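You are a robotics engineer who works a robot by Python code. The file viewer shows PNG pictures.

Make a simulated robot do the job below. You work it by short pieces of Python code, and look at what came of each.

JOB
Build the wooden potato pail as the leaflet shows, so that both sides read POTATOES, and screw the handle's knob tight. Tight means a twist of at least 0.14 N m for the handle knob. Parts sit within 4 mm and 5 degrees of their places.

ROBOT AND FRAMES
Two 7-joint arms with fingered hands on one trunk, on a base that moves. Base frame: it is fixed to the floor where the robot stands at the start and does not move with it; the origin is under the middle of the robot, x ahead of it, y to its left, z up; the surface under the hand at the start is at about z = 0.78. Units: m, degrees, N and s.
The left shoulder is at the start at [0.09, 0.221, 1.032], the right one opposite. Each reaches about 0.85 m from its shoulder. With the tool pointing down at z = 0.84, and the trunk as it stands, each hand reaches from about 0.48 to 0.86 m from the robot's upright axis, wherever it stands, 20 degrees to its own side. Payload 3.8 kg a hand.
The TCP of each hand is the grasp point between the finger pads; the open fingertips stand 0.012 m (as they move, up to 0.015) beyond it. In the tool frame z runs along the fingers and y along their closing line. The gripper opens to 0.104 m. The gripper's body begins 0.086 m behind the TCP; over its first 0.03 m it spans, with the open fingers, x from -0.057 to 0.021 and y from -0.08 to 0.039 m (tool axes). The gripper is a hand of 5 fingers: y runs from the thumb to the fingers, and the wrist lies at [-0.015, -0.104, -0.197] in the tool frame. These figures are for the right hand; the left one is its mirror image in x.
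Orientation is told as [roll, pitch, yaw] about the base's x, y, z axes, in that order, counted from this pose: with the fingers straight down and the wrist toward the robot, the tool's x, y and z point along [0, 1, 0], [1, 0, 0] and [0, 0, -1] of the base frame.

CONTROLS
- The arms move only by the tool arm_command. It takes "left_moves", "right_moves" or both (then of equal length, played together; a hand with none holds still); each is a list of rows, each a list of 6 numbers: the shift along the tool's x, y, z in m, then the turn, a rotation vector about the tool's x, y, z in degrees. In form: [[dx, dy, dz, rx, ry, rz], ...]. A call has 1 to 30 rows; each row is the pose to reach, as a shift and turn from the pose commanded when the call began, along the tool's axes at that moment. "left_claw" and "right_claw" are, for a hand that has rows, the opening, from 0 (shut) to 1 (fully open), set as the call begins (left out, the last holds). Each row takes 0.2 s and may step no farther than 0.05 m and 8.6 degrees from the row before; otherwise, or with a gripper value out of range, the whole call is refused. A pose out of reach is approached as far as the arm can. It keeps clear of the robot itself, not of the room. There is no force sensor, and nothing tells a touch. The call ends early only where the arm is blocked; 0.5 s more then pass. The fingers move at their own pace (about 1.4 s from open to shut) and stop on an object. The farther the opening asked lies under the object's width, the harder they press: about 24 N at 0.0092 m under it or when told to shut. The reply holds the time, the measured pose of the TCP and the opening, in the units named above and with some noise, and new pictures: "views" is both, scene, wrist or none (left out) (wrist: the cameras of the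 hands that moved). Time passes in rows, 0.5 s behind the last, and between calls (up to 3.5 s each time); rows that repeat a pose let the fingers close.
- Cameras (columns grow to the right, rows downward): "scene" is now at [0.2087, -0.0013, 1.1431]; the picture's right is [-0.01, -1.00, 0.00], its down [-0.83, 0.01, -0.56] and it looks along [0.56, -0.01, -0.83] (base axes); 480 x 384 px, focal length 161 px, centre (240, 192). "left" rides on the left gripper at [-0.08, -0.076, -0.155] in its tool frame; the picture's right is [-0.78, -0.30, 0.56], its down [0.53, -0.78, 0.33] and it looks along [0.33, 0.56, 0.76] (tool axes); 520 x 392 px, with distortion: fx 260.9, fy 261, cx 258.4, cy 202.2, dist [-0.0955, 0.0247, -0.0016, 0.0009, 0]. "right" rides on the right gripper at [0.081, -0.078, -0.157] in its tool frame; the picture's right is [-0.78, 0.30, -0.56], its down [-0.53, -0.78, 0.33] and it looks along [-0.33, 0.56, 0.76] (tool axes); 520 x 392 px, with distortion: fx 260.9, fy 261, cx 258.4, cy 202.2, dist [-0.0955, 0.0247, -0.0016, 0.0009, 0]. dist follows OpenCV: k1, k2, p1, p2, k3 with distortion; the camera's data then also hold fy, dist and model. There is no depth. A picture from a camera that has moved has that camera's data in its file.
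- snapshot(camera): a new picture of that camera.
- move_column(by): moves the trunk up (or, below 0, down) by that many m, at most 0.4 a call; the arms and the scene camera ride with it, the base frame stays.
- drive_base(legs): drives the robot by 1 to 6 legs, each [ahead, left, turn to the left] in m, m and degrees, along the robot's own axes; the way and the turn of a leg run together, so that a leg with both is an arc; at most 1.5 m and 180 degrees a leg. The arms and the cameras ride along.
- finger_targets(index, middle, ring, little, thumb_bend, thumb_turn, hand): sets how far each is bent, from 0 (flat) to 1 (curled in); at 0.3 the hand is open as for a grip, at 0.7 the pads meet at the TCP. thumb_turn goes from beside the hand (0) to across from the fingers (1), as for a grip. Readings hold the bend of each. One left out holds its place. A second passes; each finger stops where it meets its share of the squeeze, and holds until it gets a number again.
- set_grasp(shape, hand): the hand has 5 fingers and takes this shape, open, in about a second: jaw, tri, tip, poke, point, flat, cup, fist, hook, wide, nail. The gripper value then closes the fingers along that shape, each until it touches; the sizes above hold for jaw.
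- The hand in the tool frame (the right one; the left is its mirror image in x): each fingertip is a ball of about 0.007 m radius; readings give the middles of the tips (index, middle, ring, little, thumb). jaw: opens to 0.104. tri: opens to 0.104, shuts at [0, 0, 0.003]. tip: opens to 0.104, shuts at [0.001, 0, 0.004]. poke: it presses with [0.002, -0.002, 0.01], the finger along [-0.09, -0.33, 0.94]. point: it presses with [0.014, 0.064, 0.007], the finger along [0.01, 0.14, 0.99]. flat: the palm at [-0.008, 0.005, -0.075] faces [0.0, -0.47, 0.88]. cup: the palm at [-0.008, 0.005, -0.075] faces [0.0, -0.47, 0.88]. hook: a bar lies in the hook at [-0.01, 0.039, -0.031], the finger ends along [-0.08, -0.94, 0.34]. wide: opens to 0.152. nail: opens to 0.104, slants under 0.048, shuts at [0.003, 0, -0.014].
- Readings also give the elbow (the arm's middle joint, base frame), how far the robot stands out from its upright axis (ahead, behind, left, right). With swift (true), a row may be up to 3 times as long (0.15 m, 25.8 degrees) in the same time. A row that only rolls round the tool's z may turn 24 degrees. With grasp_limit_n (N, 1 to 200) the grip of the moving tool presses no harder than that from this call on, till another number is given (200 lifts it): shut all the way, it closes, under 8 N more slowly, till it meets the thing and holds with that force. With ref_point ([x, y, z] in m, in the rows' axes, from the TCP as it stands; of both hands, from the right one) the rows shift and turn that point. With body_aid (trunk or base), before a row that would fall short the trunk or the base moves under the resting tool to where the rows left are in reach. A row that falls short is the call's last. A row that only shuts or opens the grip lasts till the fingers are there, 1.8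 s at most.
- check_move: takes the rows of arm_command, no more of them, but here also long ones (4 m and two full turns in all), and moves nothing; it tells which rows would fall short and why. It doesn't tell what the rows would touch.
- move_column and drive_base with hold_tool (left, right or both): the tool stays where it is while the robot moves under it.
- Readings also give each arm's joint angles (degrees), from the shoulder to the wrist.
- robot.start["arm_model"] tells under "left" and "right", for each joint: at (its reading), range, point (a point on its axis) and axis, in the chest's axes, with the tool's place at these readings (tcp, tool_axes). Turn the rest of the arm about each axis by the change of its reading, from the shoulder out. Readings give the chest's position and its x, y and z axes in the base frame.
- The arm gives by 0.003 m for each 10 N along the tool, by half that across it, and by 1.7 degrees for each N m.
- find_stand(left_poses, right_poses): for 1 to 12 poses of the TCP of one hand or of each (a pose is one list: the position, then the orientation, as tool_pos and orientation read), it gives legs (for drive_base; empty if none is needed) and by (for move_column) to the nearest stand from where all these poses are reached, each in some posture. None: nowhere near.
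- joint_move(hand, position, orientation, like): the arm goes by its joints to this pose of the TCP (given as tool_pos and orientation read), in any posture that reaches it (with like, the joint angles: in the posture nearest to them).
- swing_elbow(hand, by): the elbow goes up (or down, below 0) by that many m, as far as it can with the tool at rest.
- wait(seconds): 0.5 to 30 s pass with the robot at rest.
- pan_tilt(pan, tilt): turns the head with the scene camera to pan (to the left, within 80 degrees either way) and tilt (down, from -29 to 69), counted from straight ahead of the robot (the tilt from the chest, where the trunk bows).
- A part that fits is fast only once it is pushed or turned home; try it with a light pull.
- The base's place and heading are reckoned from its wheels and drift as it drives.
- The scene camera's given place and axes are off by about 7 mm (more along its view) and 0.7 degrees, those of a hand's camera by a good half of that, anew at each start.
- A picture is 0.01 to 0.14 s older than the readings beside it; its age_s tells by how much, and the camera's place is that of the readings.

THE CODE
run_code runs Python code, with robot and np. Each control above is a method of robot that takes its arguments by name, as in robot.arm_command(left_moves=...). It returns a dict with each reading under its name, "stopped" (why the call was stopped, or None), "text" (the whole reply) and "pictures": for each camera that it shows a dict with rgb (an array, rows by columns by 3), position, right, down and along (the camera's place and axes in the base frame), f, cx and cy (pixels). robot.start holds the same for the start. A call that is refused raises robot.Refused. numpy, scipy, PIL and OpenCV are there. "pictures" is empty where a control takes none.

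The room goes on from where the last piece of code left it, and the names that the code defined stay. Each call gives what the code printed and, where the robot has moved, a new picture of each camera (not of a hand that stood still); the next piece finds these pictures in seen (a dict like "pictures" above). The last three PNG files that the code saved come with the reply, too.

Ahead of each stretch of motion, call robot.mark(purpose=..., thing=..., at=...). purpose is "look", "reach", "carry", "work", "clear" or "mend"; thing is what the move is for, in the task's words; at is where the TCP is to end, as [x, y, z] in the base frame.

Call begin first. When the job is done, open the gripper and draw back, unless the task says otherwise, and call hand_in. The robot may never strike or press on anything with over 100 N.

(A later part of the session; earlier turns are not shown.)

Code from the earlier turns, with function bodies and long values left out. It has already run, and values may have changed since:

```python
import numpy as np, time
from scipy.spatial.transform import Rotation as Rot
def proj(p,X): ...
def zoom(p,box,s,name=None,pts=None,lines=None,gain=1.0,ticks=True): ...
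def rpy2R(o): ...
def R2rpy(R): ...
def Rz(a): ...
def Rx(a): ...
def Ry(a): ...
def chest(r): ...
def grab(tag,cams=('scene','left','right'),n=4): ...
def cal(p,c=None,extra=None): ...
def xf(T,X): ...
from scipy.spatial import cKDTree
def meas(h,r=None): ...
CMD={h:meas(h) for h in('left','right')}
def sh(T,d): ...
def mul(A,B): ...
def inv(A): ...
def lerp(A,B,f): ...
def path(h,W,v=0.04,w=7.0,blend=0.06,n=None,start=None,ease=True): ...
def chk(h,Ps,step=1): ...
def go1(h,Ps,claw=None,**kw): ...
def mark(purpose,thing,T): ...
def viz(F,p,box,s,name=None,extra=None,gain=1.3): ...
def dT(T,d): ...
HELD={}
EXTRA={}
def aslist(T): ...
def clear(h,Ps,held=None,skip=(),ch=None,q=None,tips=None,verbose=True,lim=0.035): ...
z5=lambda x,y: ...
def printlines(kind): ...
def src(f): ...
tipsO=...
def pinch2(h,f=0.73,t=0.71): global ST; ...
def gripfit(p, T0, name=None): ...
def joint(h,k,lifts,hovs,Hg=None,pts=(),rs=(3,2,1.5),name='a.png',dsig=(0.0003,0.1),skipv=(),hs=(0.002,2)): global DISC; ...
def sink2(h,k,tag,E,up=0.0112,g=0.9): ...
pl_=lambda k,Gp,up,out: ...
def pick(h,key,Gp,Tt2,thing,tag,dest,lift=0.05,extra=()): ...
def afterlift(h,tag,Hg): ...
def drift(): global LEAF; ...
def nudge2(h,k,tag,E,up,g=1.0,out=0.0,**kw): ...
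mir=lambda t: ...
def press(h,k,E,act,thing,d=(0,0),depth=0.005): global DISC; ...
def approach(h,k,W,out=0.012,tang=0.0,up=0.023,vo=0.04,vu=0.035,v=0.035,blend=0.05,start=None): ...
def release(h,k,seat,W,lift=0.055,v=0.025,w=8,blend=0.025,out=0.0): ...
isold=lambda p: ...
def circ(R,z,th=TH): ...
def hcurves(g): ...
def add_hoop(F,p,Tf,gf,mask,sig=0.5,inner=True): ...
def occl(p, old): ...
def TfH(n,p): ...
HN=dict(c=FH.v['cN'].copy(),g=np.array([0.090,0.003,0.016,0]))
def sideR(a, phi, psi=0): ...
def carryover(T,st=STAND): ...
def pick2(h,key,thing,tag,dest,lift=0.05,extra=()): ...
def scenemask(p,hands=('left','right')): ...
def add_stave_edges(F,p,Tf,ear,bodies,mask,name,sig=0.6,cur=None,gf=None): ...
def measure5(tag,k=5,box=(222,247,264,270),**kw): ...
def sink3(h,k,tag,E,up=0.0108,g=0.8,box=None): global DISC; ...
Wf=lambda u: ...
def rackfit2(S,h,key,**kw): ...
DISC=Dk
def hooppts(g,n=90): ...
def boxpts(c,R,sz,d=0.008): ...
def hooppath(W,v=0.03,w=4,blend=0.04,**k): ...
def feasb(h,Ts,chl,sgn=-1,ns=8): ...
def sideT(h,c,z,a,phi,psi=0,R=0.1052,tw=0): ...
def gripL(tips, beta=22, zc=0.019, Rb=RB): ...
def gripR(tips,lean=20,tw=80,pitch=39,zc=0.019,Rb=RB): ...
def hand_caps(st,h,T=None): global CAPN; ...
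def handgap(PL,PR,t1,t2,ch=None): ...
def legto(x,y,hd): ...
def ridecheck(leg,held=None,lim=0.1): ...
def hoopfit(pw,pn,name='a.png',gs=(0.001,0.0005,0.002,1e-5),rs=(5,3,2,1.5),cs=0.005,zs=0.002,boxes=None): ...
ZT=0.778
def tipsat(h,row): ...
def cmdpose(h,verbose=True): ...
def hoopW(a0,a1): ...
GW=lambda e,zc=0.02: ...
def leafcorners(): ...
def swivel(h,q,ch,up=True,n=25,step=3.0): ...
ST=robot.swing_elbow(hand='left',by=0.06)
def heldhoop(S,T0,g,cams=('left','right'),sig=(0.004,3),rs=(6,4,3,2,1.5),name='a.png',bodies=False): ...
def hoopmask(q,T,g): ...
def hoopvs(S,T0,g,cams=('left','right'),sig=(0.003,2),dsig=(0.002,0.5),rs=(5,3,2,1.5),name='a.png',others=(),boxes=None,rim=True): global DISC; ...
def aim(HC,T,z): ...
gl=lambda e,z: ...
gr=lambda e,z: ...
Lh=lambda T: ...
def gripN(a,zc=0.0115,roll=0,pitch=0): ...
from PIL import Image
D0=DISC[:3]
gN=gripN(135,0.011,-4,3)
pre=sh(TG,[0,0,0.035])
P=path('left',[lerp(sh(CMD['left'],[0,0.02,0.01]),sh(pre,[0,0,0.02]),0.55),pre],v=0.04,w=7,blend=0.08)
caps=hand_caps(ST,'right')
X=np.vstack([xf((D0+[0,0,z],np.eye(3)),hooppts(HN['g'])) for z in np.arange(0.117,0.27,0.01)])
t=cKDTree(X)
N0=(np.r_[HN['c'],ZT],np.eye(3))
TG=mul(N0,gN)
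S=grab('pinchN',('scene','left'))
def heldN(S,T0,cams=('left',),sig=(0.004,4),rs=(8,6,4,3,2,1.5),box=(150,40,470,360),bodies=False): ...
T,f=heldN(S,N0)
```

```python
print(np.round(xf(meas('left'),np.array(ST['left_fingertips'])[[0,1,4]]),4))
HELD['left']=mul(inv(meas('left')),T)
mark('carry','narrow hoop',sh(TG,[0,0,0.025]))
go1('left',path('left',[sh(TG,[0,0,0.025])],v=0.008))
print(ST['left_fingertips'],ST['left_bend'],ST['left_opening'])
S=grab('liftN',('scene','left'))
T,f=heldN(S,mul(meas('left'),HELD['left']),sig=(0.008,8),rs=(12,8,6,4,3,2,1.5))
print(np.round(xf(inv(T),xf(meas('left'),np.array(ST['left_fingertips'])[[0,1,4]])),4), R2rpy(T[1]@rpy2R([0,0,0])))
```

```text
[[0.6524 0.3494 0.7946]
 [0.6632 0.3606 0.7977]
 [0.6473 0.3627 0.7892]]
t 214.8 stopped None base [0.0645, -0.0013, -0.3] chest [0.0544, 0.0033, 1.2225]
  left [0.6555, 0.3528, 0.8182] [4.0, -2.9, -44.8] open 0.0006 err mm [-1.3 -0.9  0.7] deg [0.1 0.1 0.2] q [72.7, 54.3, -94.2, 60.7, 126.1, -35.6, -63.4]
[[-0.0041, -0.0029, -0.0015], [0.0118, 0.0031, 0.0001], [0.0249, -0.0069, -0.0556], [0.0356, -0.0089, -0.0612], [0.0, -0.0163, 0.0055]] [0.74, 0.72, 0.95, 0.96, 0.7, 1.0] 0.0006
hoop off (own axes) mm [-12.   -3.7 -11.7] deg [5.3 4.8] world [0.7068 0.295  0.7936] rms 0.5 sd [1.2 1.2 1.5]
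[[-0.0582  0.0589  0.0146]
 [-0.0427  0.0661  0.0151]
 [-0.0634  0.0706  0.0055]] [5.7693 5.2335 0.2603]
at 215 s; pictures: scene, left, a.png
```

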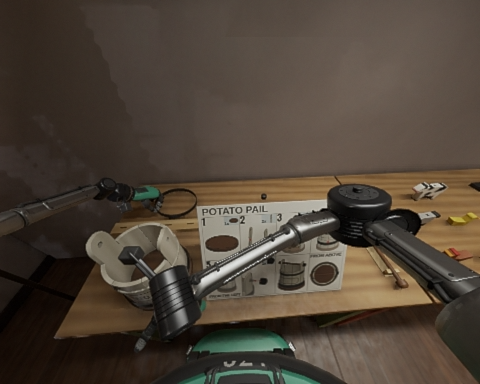

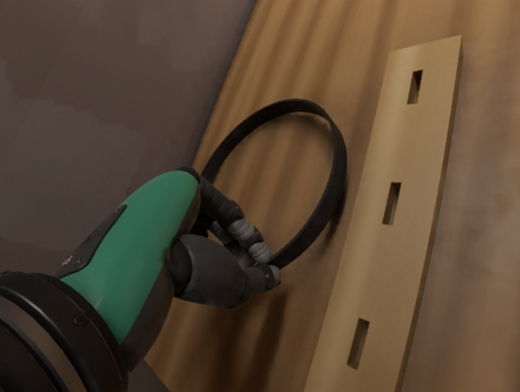

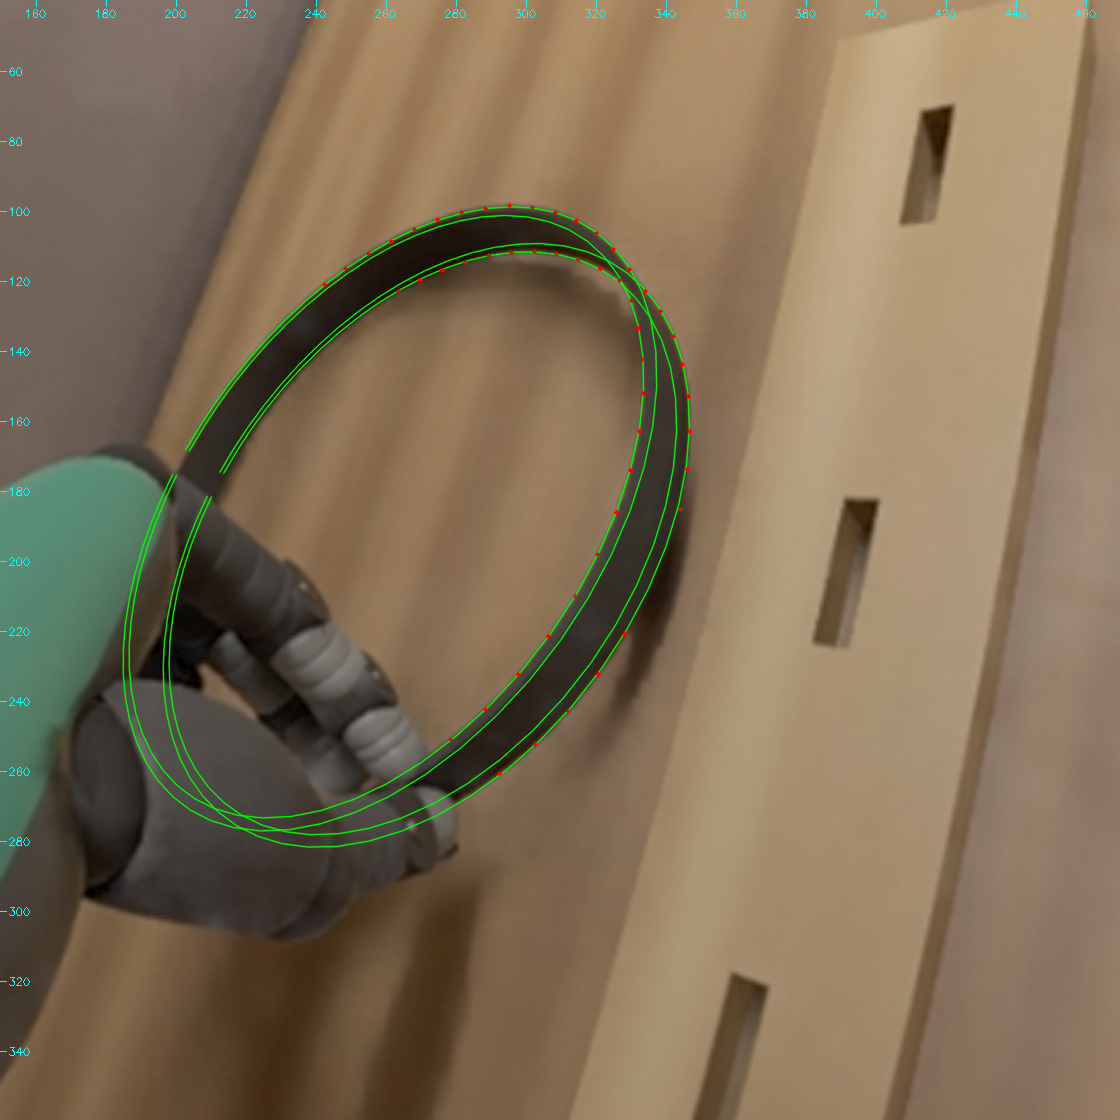

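```python
S2=grab('liftN2',('left','scene'))
T2,f2=heldN(S2,T,sig=(0.008,8))
q=f2.cam(S2['left']);tp=xf(meas('left'),np.array(ST['left_fingertips'])[[0,1,4]])
a=zoom(S2['left'],(215,210,315,310),9,gain=2.0)
C=hcurves(HN['g'])
b=zoom(q,(215,210,315,310),9,gain=2.0,pts=tp,lines=[xf(T2,c) for c in C.values()])
Image.fromarray(np.hstack([a,b])).save('b.png')
print(ST['t'])
zoom(S2['scene'],(140,170,220,230),14,'c.png',gain=1.5);
```

```text
hoop off (own axes) mm [ 0.2 -0.6 -1. ] deg [-0.3  0.2] world [0.7069 0.2945 0.7925] rms 0.5 sd [1.1 1.1 1.2]
214.8
at 215 s; pictures: a.png, b.png, c.png
```

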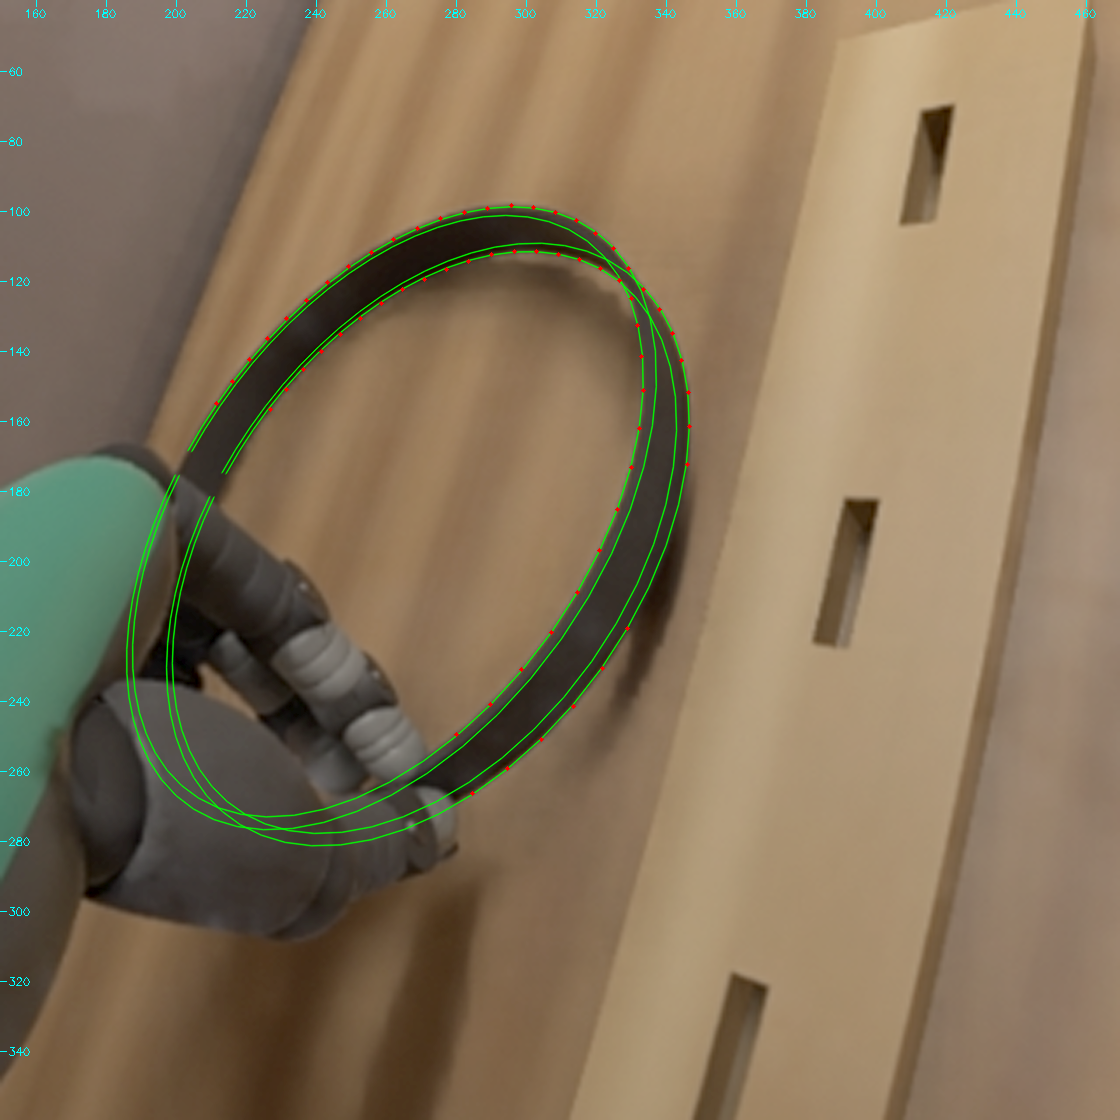

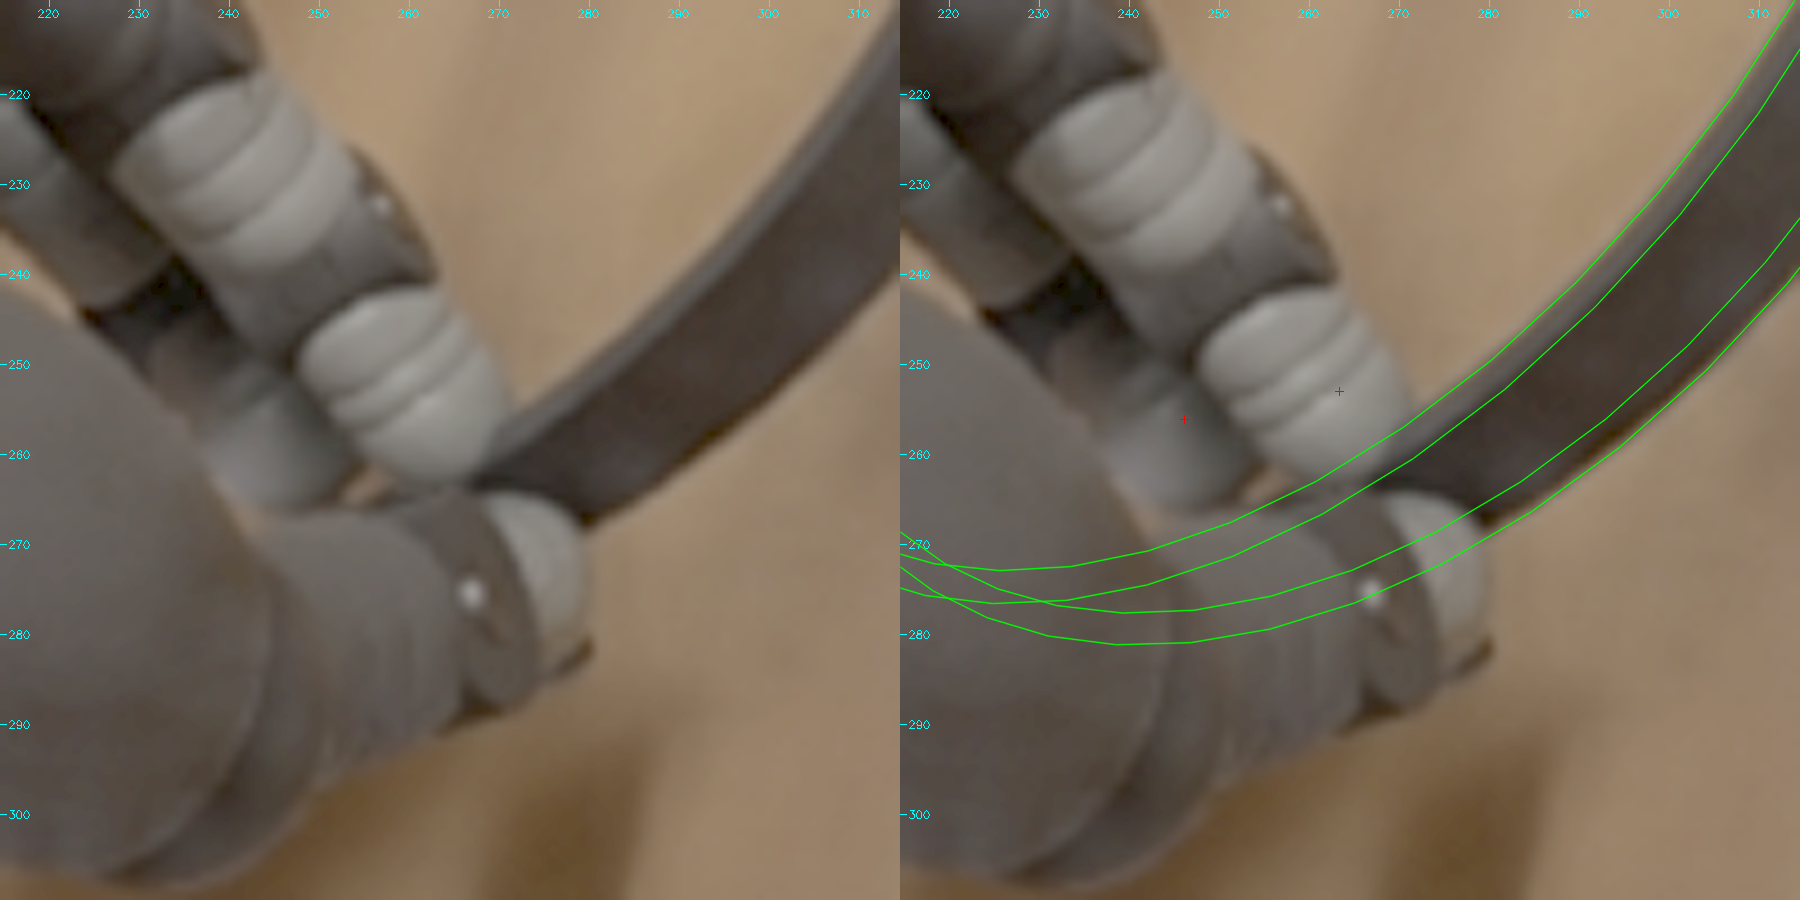

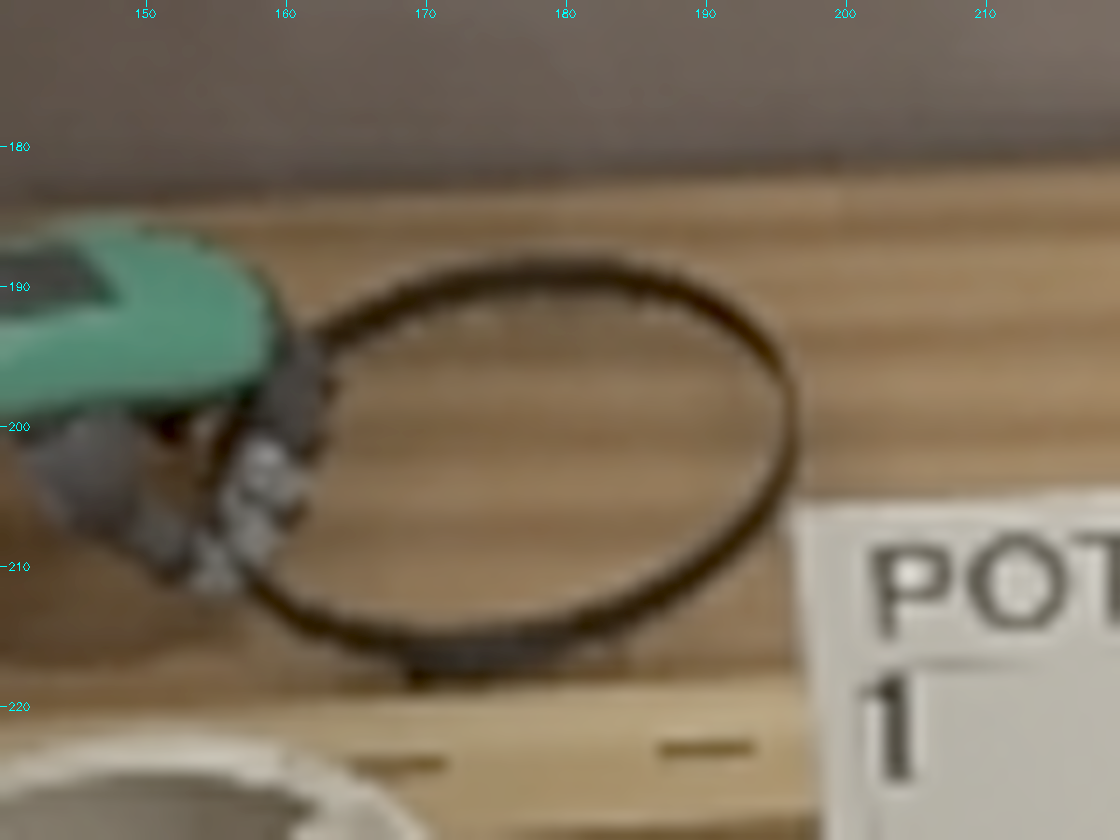

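```python
pin=np.array([0.001,-0.009,0.002])  # pinch point, tool frame
def pinpose(p,a,roll,pitch):
    R=gripN(a,0,roll,pitch)[1];return (np.array(p)-R@pin,R)
p0=xf(CMD['left'],pin);print(p0, xf(meas('left'),pin))
T1=pinpose([p0[0],p0[1],ZT+0.0135],135,-1,-14)
mark('mend','narrow hoop',T1)
clear('left',path('left',[T1],v=0.01,w=5),skip=('hoopN',))
go1('left',path('left',[T1],v=0.01,w=5))
print(ST['left_fingertips'],ST['left_bend'])
ST=robot.finger_targets(thumb_bend=0.58,hand='left')
print(ST['left_fingertips'],ST['left_bend'],ST['t'])
print(np.round(xf(meas('left'),np.array(ST['left_fingertips'])[[0,1,4]])-[0,0,ZT],4))
S=grab('reN',('scene','left'))
HN['c']=T2[0][:2].copy()
f=hoopfit([], [S['left'],S['scene']],rs=(10,7,5,3,2,1.5),cs=0.01)
Image.fromarray(viz(f,S['left'],(150,40,470,360),3.5,gain=1.5)).save('a.png')
tp=xf(meas('left'),np.array(ST['left_fingertips'])[[0,1,4]]);print(np.linalg.norm(tp[:,:2]-f.v['cN'],axis=1))
```

```text
[0.6513 0.3607 0.8151] [0.65   0.3599 0.8158]
left 6 rows; ik err 0.0 q end [ 73.  40. -91.  43. 108. -51. -52.] | table-thb 1@5, rackL-thb 32@5
t 216.4 stopped None base [0.0645, -0.0013, -0.3] chest [0.0545, 0.0031, 1.2225]
  left [0.6565, 0.3533, 0.7905] [1.0, 14.1, -44.9] open 0.0001 err mm [-0.6 -0.2 -0.7] deg [0.1 0.1 0.1] q [77.0, 39.3, -101.8, 42.1, 117.6, -48.8, -53.5]
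[[-0.004, -0.0049, -0.003], [0.0118, 0.0031, 0.0001], [0.0249, -0.0069, -0.0556], [0.0356, -0.0089, -0.0612], [0.0, -0.0163, 0.0055]] [0.75, 0.72, 0.95, 0.96, 0.7, 1.0]
[[-0.0059, -0.0014, -0.0017], [0.0098, -0.0008, -0.0037], [0.0249, -0.0069, -0.0556], [0.0356, -0.0089, -0.0612], [0.0004, -0.0254, 0.0027]] [0.74, 0.74, 0.95, 0.96, 0.58, 1.0] 217.6
[[0.6514 0.3502 0.014 ]
 [0.6633 0.3605 0.016 ]
 [0.6387 0.3719 0.0156]]
rms 0.62 med 0.27
zt [0.7784] sd [0.0012]
cW [0.7211 0.0075] sd [0.01 0.01]
cN [0.706  0.2921] sd [0.0012 0.0009]
gW [0.0958 0.0028 0.029  0.    ] sd [0.001  0.0005 0.002  0.    ]
gN [ 0.0909  0.0003  0.0189 -0.    ] sd [0.0005 0.0002 0.0003 0.    ]
[0.0797 0.0806 0.1044]
at 218 s; pictures: scene, left, a.png
```

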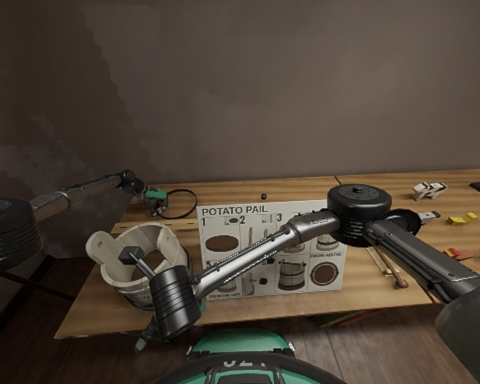

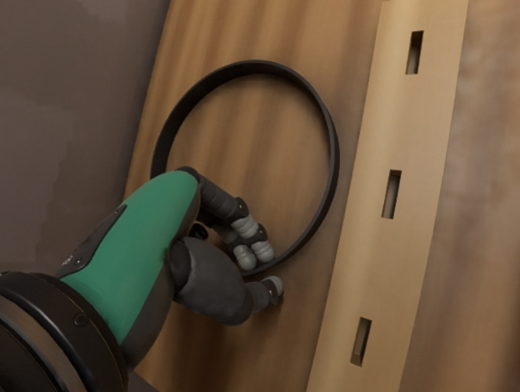

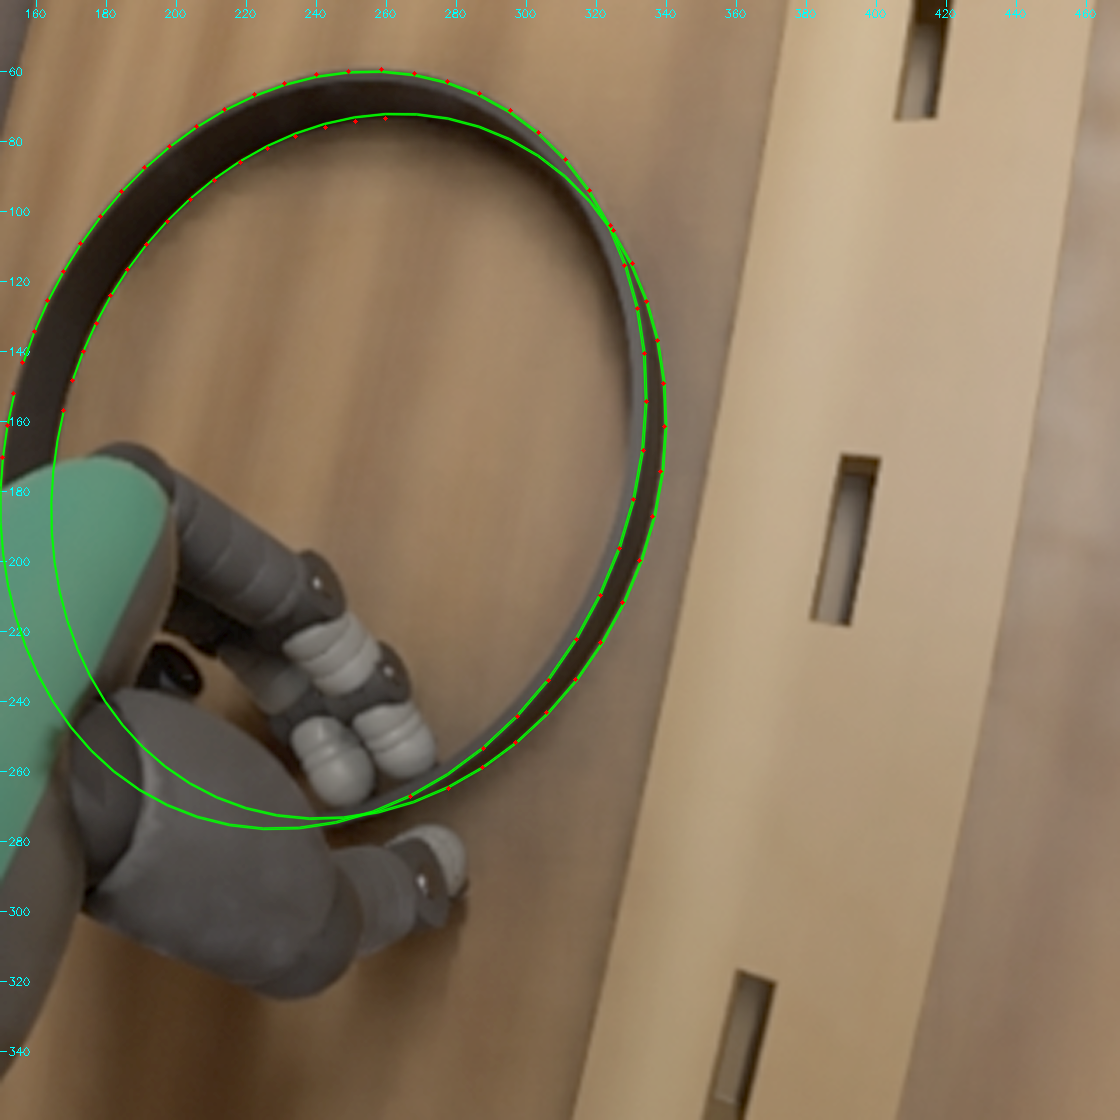

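```python
f=hoopfit([], [S['left'],S['scene']],rs=(5,3,2,1.5),cs=0.01,gs=(1e-4,1e-5,3e-4,1e-5));HN['c']=f.v['cN'].copy();N0=(np.r_[HN['c'],ZT],np.eye(3))
tp=xf(meas('left'),np.array(ST['left_fingertips'])[[0,1,4]]);print(np.linalg.norm(tp[:,:2]-f.v['cN'],axis=1))
R=gripN(135,0,0,-18)[1];e=meas('left')[0]-CMD['left'][0]
T2_=(np.r_[CMD['left'][0][:2]+0.0008*np.array([0.707,-0.707]),ZT+0.0077-e[2]*0.5],R)
go1('left',path('left',[T2_],v=0.003,w=3))
print(np.round(xf(meas('left'),np.array(ST['left_fingertips'])[[0,1,4]])-[0,0,ZT],4))
ST=robot.finger_targets(thumb_bend=0.78,hand='left')
print(ST['left_fingertips'],ST['left_bend'],ST['left_opening'],ST['t'])
print(np.round(xf(meas('left'),np.array(ST['left_fingertips'])[[0,1,4]])-[0,0,ZT],4))
S=grab('pinchN2',('scene','left'))
HN['g']=np.array([0.09,0.003,0.0163,0])
T,f=heldN(S,N0,rs=(5,3,2,1.5),box=(130,20,450,340))
```

```text
rms 0.56 med 0.23
zt [0.7797] sd [0.0009]
cW [0.7211 0.0075] sd [0.01 0.01]
cN [0.7054 0.293 ] sd [0.0009 0.0009]
gW [0.0958 0.0028 0.029  0.    ] sd [0.0001 0.     0.0003 0.    ]
gN [ 0.09    0.003   0.0164 -0.    ] sd [0.0001 0.     0.0002 0.    ]
[0.0786 0.0795 0.1033]
t 218.6 stopped None base [0.0645, -0.0013, -0.3] chest [0.0542, 0.0035, 1.2225]
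  left [0.6571, 0.3533, 0.7876] [-0.2, 18.1, -44.8] open 0.0092 err mm [-0.6  0.4  1.3] deg [-0.1  0.2  0.3] q [76.7, 34.2, -102.6, 34.8, 116.9, -53.1, -53.0]
[[0.6524 0.3497 0.0117]
 [0.6643 0.36   0.0133]
 [0.6396 0.3712 0.0149]]
[[-0.0036, 0.0015, -0.001], [0.0102, 0.0014, -0.0019], [0.0249, -0.0069, -0.0556], [0.0356, -0.0089, -0.0612], [-0.0013, -0.0084, 0.0018]] [0.73, 0.73, 0.95, 0.96, 0.67, 1.0] 0.0001 219.8
[[0.6551 0.3495 0.0102]
 [0.665  0.3592 0.011 ]
 [0.6494 0.3584 0.0106]]
hoop off (own axes) mm [ 4.8  6.9 -0.3] deg [-4.6 -1.9] world [0.7102 0.2999 0.7777] rms 1.55 sd [3.5 2.4 2.8]
at 220 s; pictures: scene, left, a.png
```

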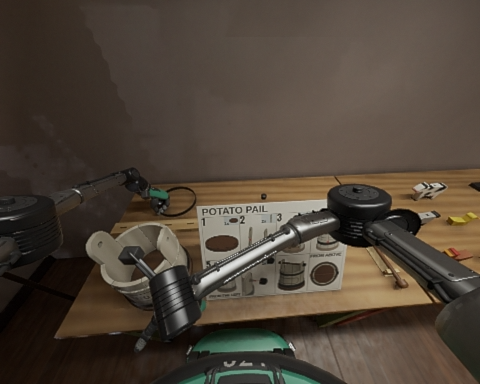

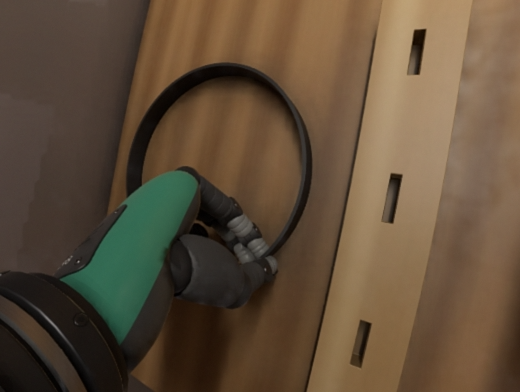

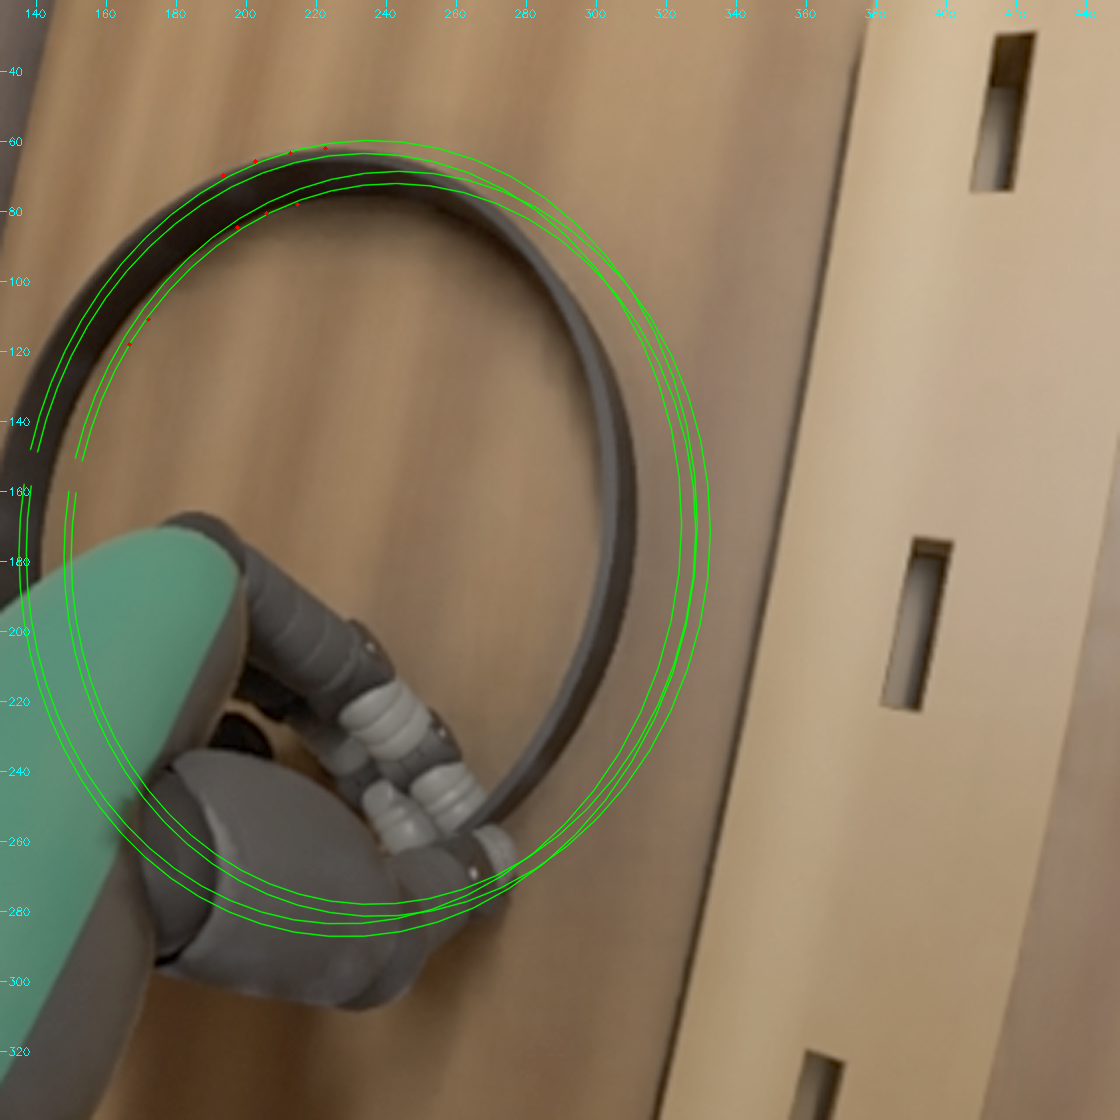

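```python
def ringguess(h='left',sag=0):
    Tm=meas(h);tp=xf(Tm,np.array(ST[h+'_fingertips'])[[0,1,4]]);m=(0.65*tp[0]+0.35*tp[1]+tp[2])/2
    t=tp[1]-tp[0];n=np.cross([0,0,1],t);n/=np.linalg.norm(n)
    if n@(tp[0]-tp[2])<0:n=-n
    return m+0.0915*n
c=ringguess();print(c)
T,f=heldN(S,(np.r_[c[:2],ZT],np.eye(3)),rs=(14,10,8,5,3,2,1.5),sig=(0.006,1),box=(110,20,430,340))
pin=np.array([0.0,-0.0035,0.0005]);p0=xf(CMD['left'],pin)
W=[pinpose(p0+[0,0,0.006],135,-1,-4),pinpose(p0+[0,0,0.05],135,-3,12)]
mark('carry','narrow hoop',W[-1])
pinT=xf(inv(T),xf(meas('left'),pin))
go1('left',path('left',W,v=0.012,w=5,blend=0.02))
print(ST['left_fingertips'],ST['left_bend'],ST['left_opening'])
S=grab('liftN3',('scene','left'))
Image.fromarray(zoom(S['left'],(110,20,430,340),3,gain=1.5)).save('b.png')
```

```text
[0.7179 0.2902 0.7885]
hoop off (own axes) mm [7.3 9.9 0.9] deg [0.  0.4] world [0.7252 0.3001 0.7789] rms 0.6 sd [1.  1.  1.1]
t 221.8 stopped None base [0.0645, -0.0013, -0.3] chest [0.0543, 0.0035, 1.2227]
  left [0.6566, 0.3535, 0.8377] [2.9, -11.9, -44.8] open 0.0001 err mm [-0.9  0.5 -0.4] deg [0.  0.1 0.2] q [66.5, 57.9, -84.7, 62.5, 135.7, -35.6, -74.2]
[[-0.0072, 0.0081, 0.0016], [0.0106, 0.0, -0.0026], [0.0249, -0.0069, -0.0556], [0.0356, -0.0089, -0.0612], [-0.0091, -0.0027, 0.0001]] [0.7, 0.74, 0.95, 0.96, 0.69, 0.98] 0.0001
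at 222 s; pictures: scene, left, a.png, b.png
```

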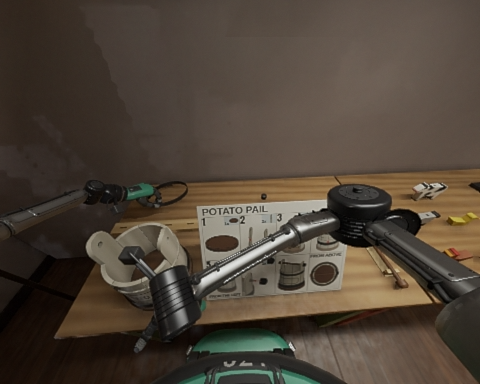

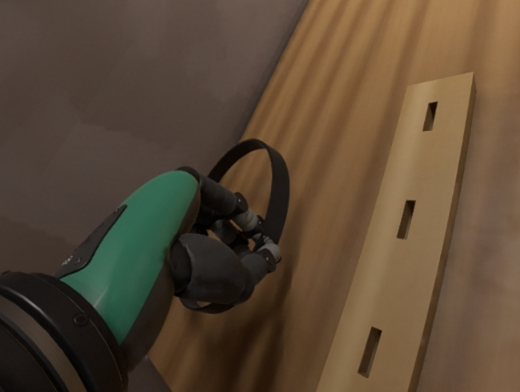

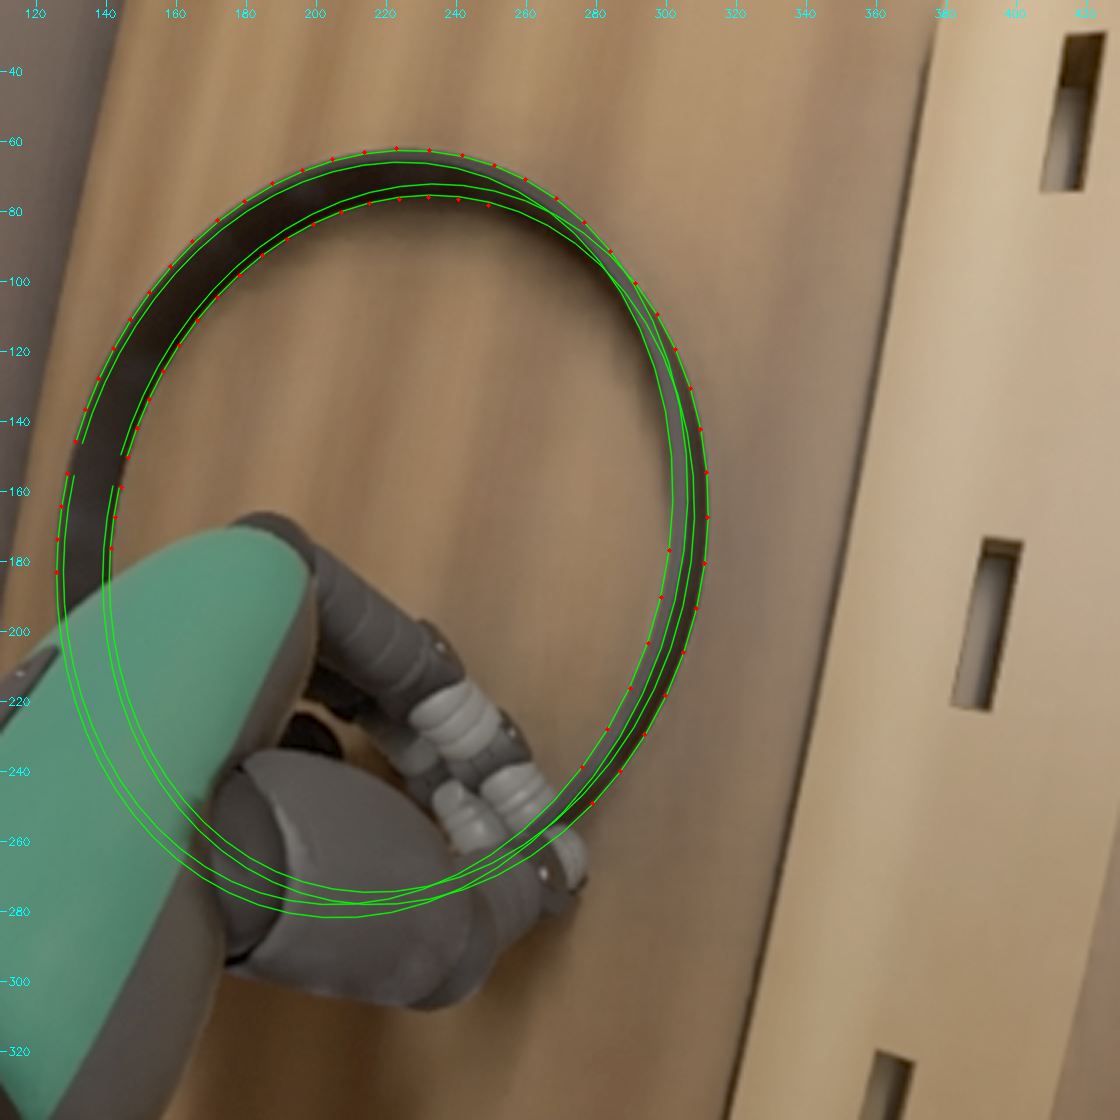

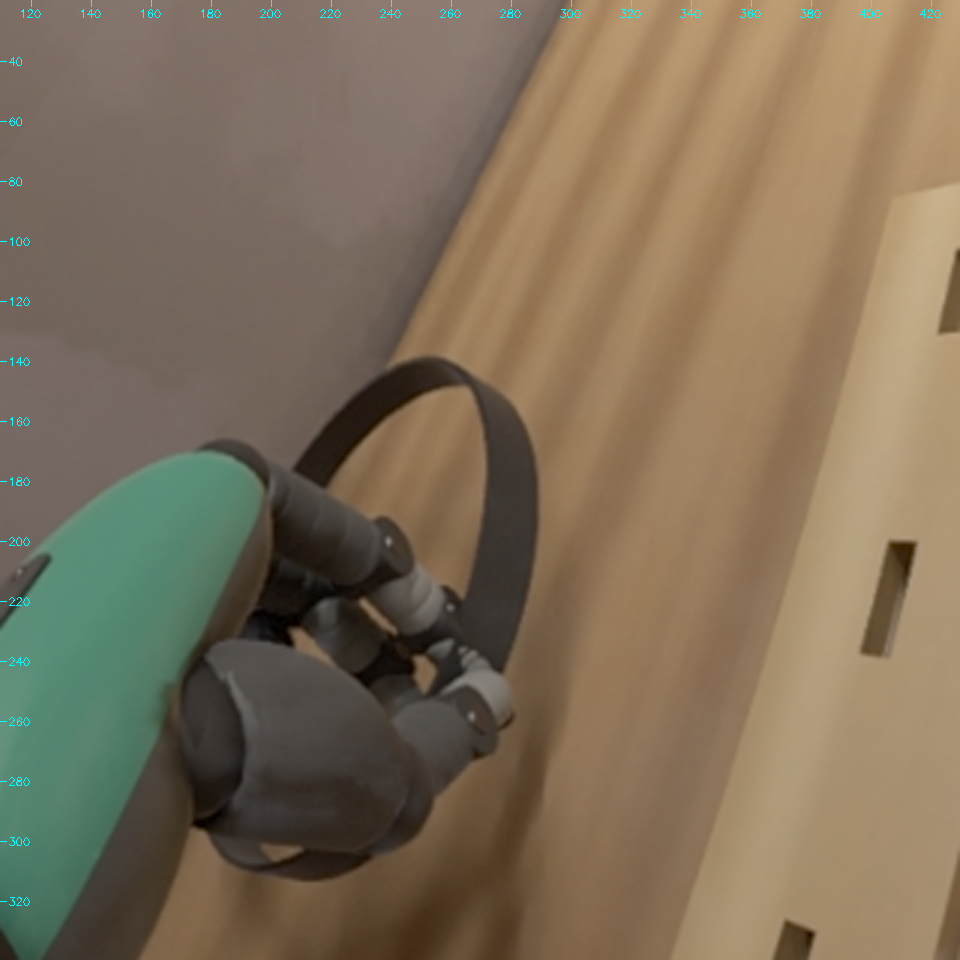

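```python
from scipy.optimize import least_squares
def ringpts(obs,T0):
    # obs: list of (pic, uv list) on the band's middle line
    th=np.linspace(0,2*np.pi,400)
    def res(d):
        T=dT(T0,np.r_[d[:5],0]);X=xf(T,circ(0.0915,0.008,th));r=[]
        for p,uv in obs:
            U=proj(cal(p),X);r+=[np.linalg.norm(U-u,axis=1).min()*(1 if p['cam']!='scene' else 2) for u in np.array(uv,float)]
        return np.r_[r,d[:3]*10,d[3:5]*0.5]
    s=least_squares(res,np.zeros(5),x_scale=[.01,.01,.01,.1,.1],diff_step=None,method='trf');print(np.round(s.fun,1));return dT(T0,np.r_[s.x,0])
zoom(S['scene'],(135,165,205,225),14,'c.png',gain=1.5);
T0=(np.array([0.735,0.32,0.805]),Rot.from_rotvec(np.radians(18)*np.array([0.4,0.9,0])).as_matrix())
T0=ringpts([(S['left'],[(212,177),(232,153),(252,143),(274,158),(280,190),(276,225),(210,308),(190,303)])],T0)
T,f=heldN(S,T0,cams=('left','scene'),sig=(0.01,8),rs=(6,4,3,2,1.5))
print(np.round(xf(inv(T),xf(meas('left'),np.array(ST['left_fingertips'])[[0,1,4]])),4), T[1][:,2], np.degrees(np.arccos(T[1][2,2])))
X=xf(T,circ(0.093,0));print(X[X[:,2].argmin()])
```

```text
[ 1.1  0.5  0.8  1.6  0.6  1.7  0.7  0.8  0.1  0.1  0.1 -0.1 -0.1]
hoop off (own axes) mm [-6.6  1.9  2. ] deg [0.6 2.3] world [0.7411 0.3351 0.8165] rms 0.37 sd [1.8 1.1 1.5]
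[[-0.0859  0.0079  0.0068]
 [-0.0803  0.0262  0.0128]
 [-0.0946  0.0145  0.005 ]] [0.1728 0.0944 0.9804] 11.35578399347552
[0.8191 0.3824 0.7982]
at 222 s; pictures: c.png, a.png
```

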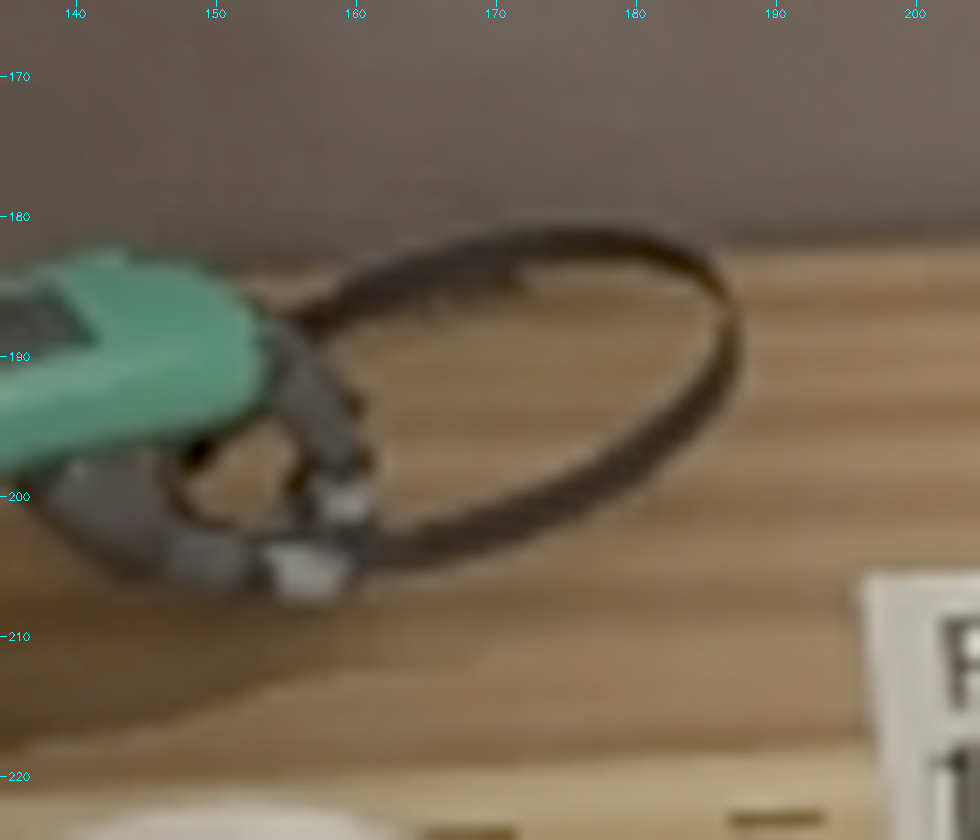

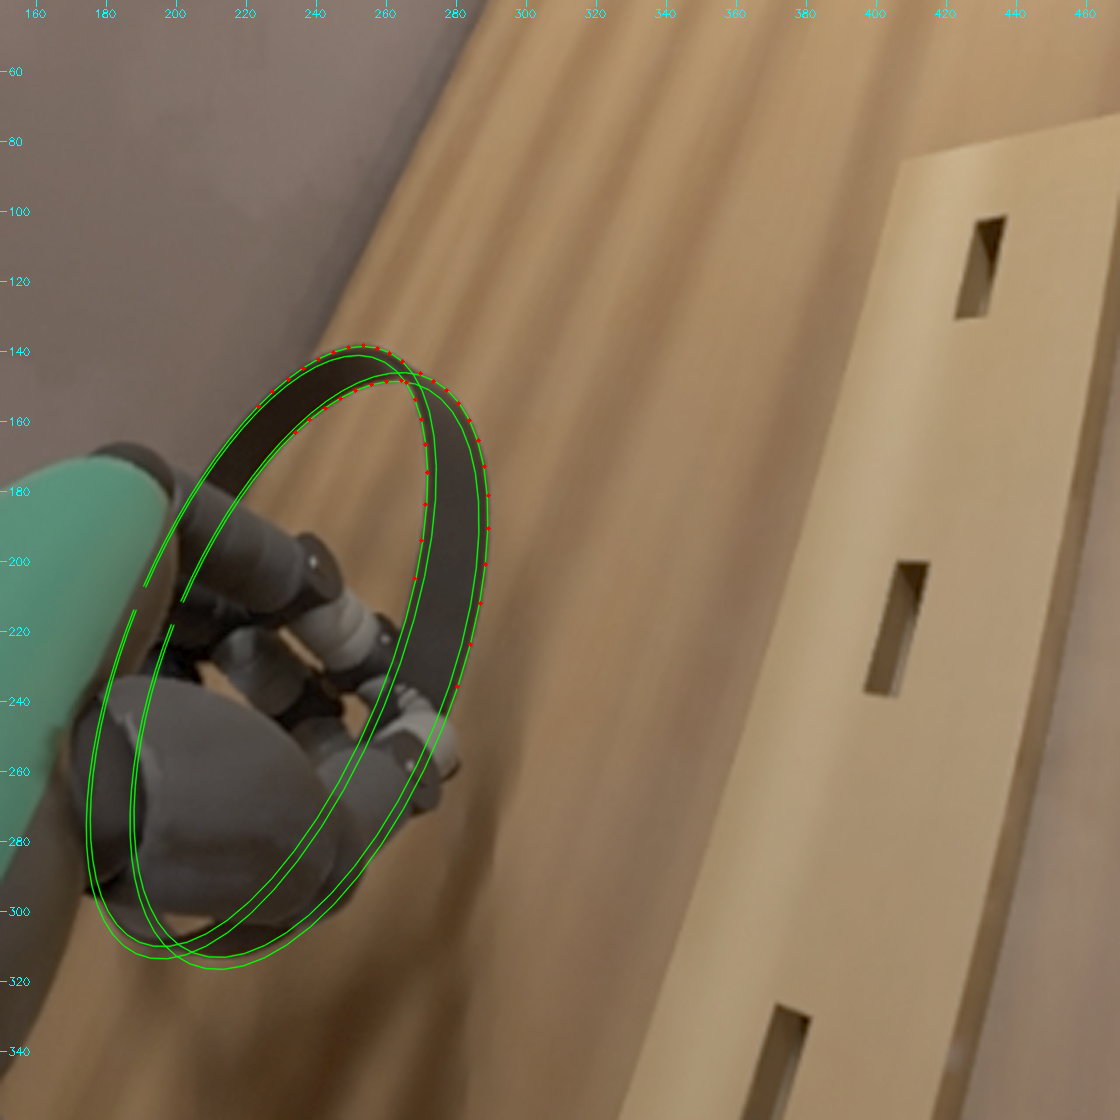

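```python
Tm=meas('left');HELD['left']=mul(inv(Tm),T)
def heldnorm(Th):
    # turn the hoop frame about its axis so that the pinch lies at angle 0
    tp=xf(inv(Th),np.array(ST['left_fingertips'])[4]);return mul(Th,(np.zeros(3),Rz(np.degrees(np.arctan2(tp[1],tp[0])))))
HELD['left']=heldnorm(HELD['left']);gH=inv(HELD['left']);print(aslist(gH))
tipsN=np.array(ST['left_fingertips']);tOp=tipsN.copy();tOp[[0,1,4]]=[[-0.0085,0.02,0.004],[0.0074,0.02,0.0046],[0,-0.021,0.003]]
def hoopT(a1,z,tilt=0,side=0,dxy=(0,0)):
    # z: height of the hoop's bottom at the pinch over the disc; tilt: far side low
    R=Rz(a1)@Ry(-tilt)@Rx(side);c=DISC[:3]+[dxy[0],dxy[1],z-0.0915*np.sin(np.radians(tilt))];return (c,R)
for a1 in(20,35,45,55,62,125,135,145,155,165,180):
    Ts=[mul(hoopT(a1,z,3),gH) for z in(0.245,0.19,0.153)]
    mg,q=feasb('left',Ts,[chest(ST)],-1,12)
    b,tr=clear('left',Ts,q=q[0,0],tips=tOp,skip=('hoopN','hoopW'),verbose=False)
    v=b['slot2','hand'];print(a1,np.round(mg[0]),np.round(q[0,0]),np.round(q[0,2]),'ear',round(v[0]*1e3),v[1:],np.round(R2rpy(Ts[0][1])))
```

```text
[np.float64(0.0885183771546585), np.float64(-0.005461605124473216), np.float64(0.007892005910293595), np.float64(14.162920246937327), np.float64(-14.893848432725267), np.float64(140.11607650736465)]
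20 [-1. -1. -1.] [ 125.   32. -145.   74.  139. -113.  170.] [ 106.   40. -124.   76.  125. -113. -170.] ear 32 (2, 'f0') [ 12. -13. 161.]
35 [-1.  2.  2.] [ 122.   39. -145.   68.  142. -113.  170.] [ 105.   45. -124.   72.  131. -113. -166.] ear 14 (2, 'f0') [ 12. -13. 176.]
45 [-1.  2.  2.] [ 129.   45. -145.   76.  149. -113. -163.] [ 100.   53. -115.   74.  130. -113. -157.] ear 1 (2, 'f0') [  12.  -13. -174.]
55 [2. 2. 2.] [ 126.   55. -136.   79.  146. -113. -150.] [  91.   60. -101.   77.  128. -113. -147.] ear -10 (2, 'f0') [  12.  -13. -164.]
62 [2. 2. 3.] [ 120.   63. -126.   82.  143. -113. -141.] [  82.   65.  -88.   80.  127. -112. -141.] ear -10 (2, 'f0') [  12.  -13. -157.]
125 [22. 23. 24.] [ 89. 115. -86. 122. 142. -77. -96.] [  82.  111.  -97.  120.  139.  -66. -109.] ear -6 (2, 'f3') [ 12. -13. -94.]
135 [14. 15. 17.] [ 96. 123. -91. 130. 137. -71. -87.] [  86.  119. -101.  127.  136.  -59. -102.] ear 1 (2, 'f3') [ 12. -13. -84.]
145 [6. 7. 9.] [100. 130. -93. 138. 132. -66. -78.] [  86.  126. -103.  135.  132.  -50.  -95.] ear 11 (2, 'f3') [ 12. -13. -74.]
155 [-1. -1.  2.] [100. 135. -93. 142. 129. -61. -70.] [  85.  133. -105.  142.  127.  -41.  -87.] ear 23 (2, 'f3') [ 12. -13. -64.]
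165 [-1. -1. -1.] [ 98. 136. -92. 142. 129. -57. -64.] [  84.  134. -108.  142.  128.  -36.  -84.] ear 34 (2, 'f3') [ 12. -13. -54.]
180 [-1. -1. -1.] [ 91. 134. -88. 142. 127. -50. -52.] [  84.  133. -114.  142.  127.  -25.  -78.] ear 51 (2, 'f3') [ 12. -13. -39.]
at 222 s; pictures: none, as the robot has not moved
```

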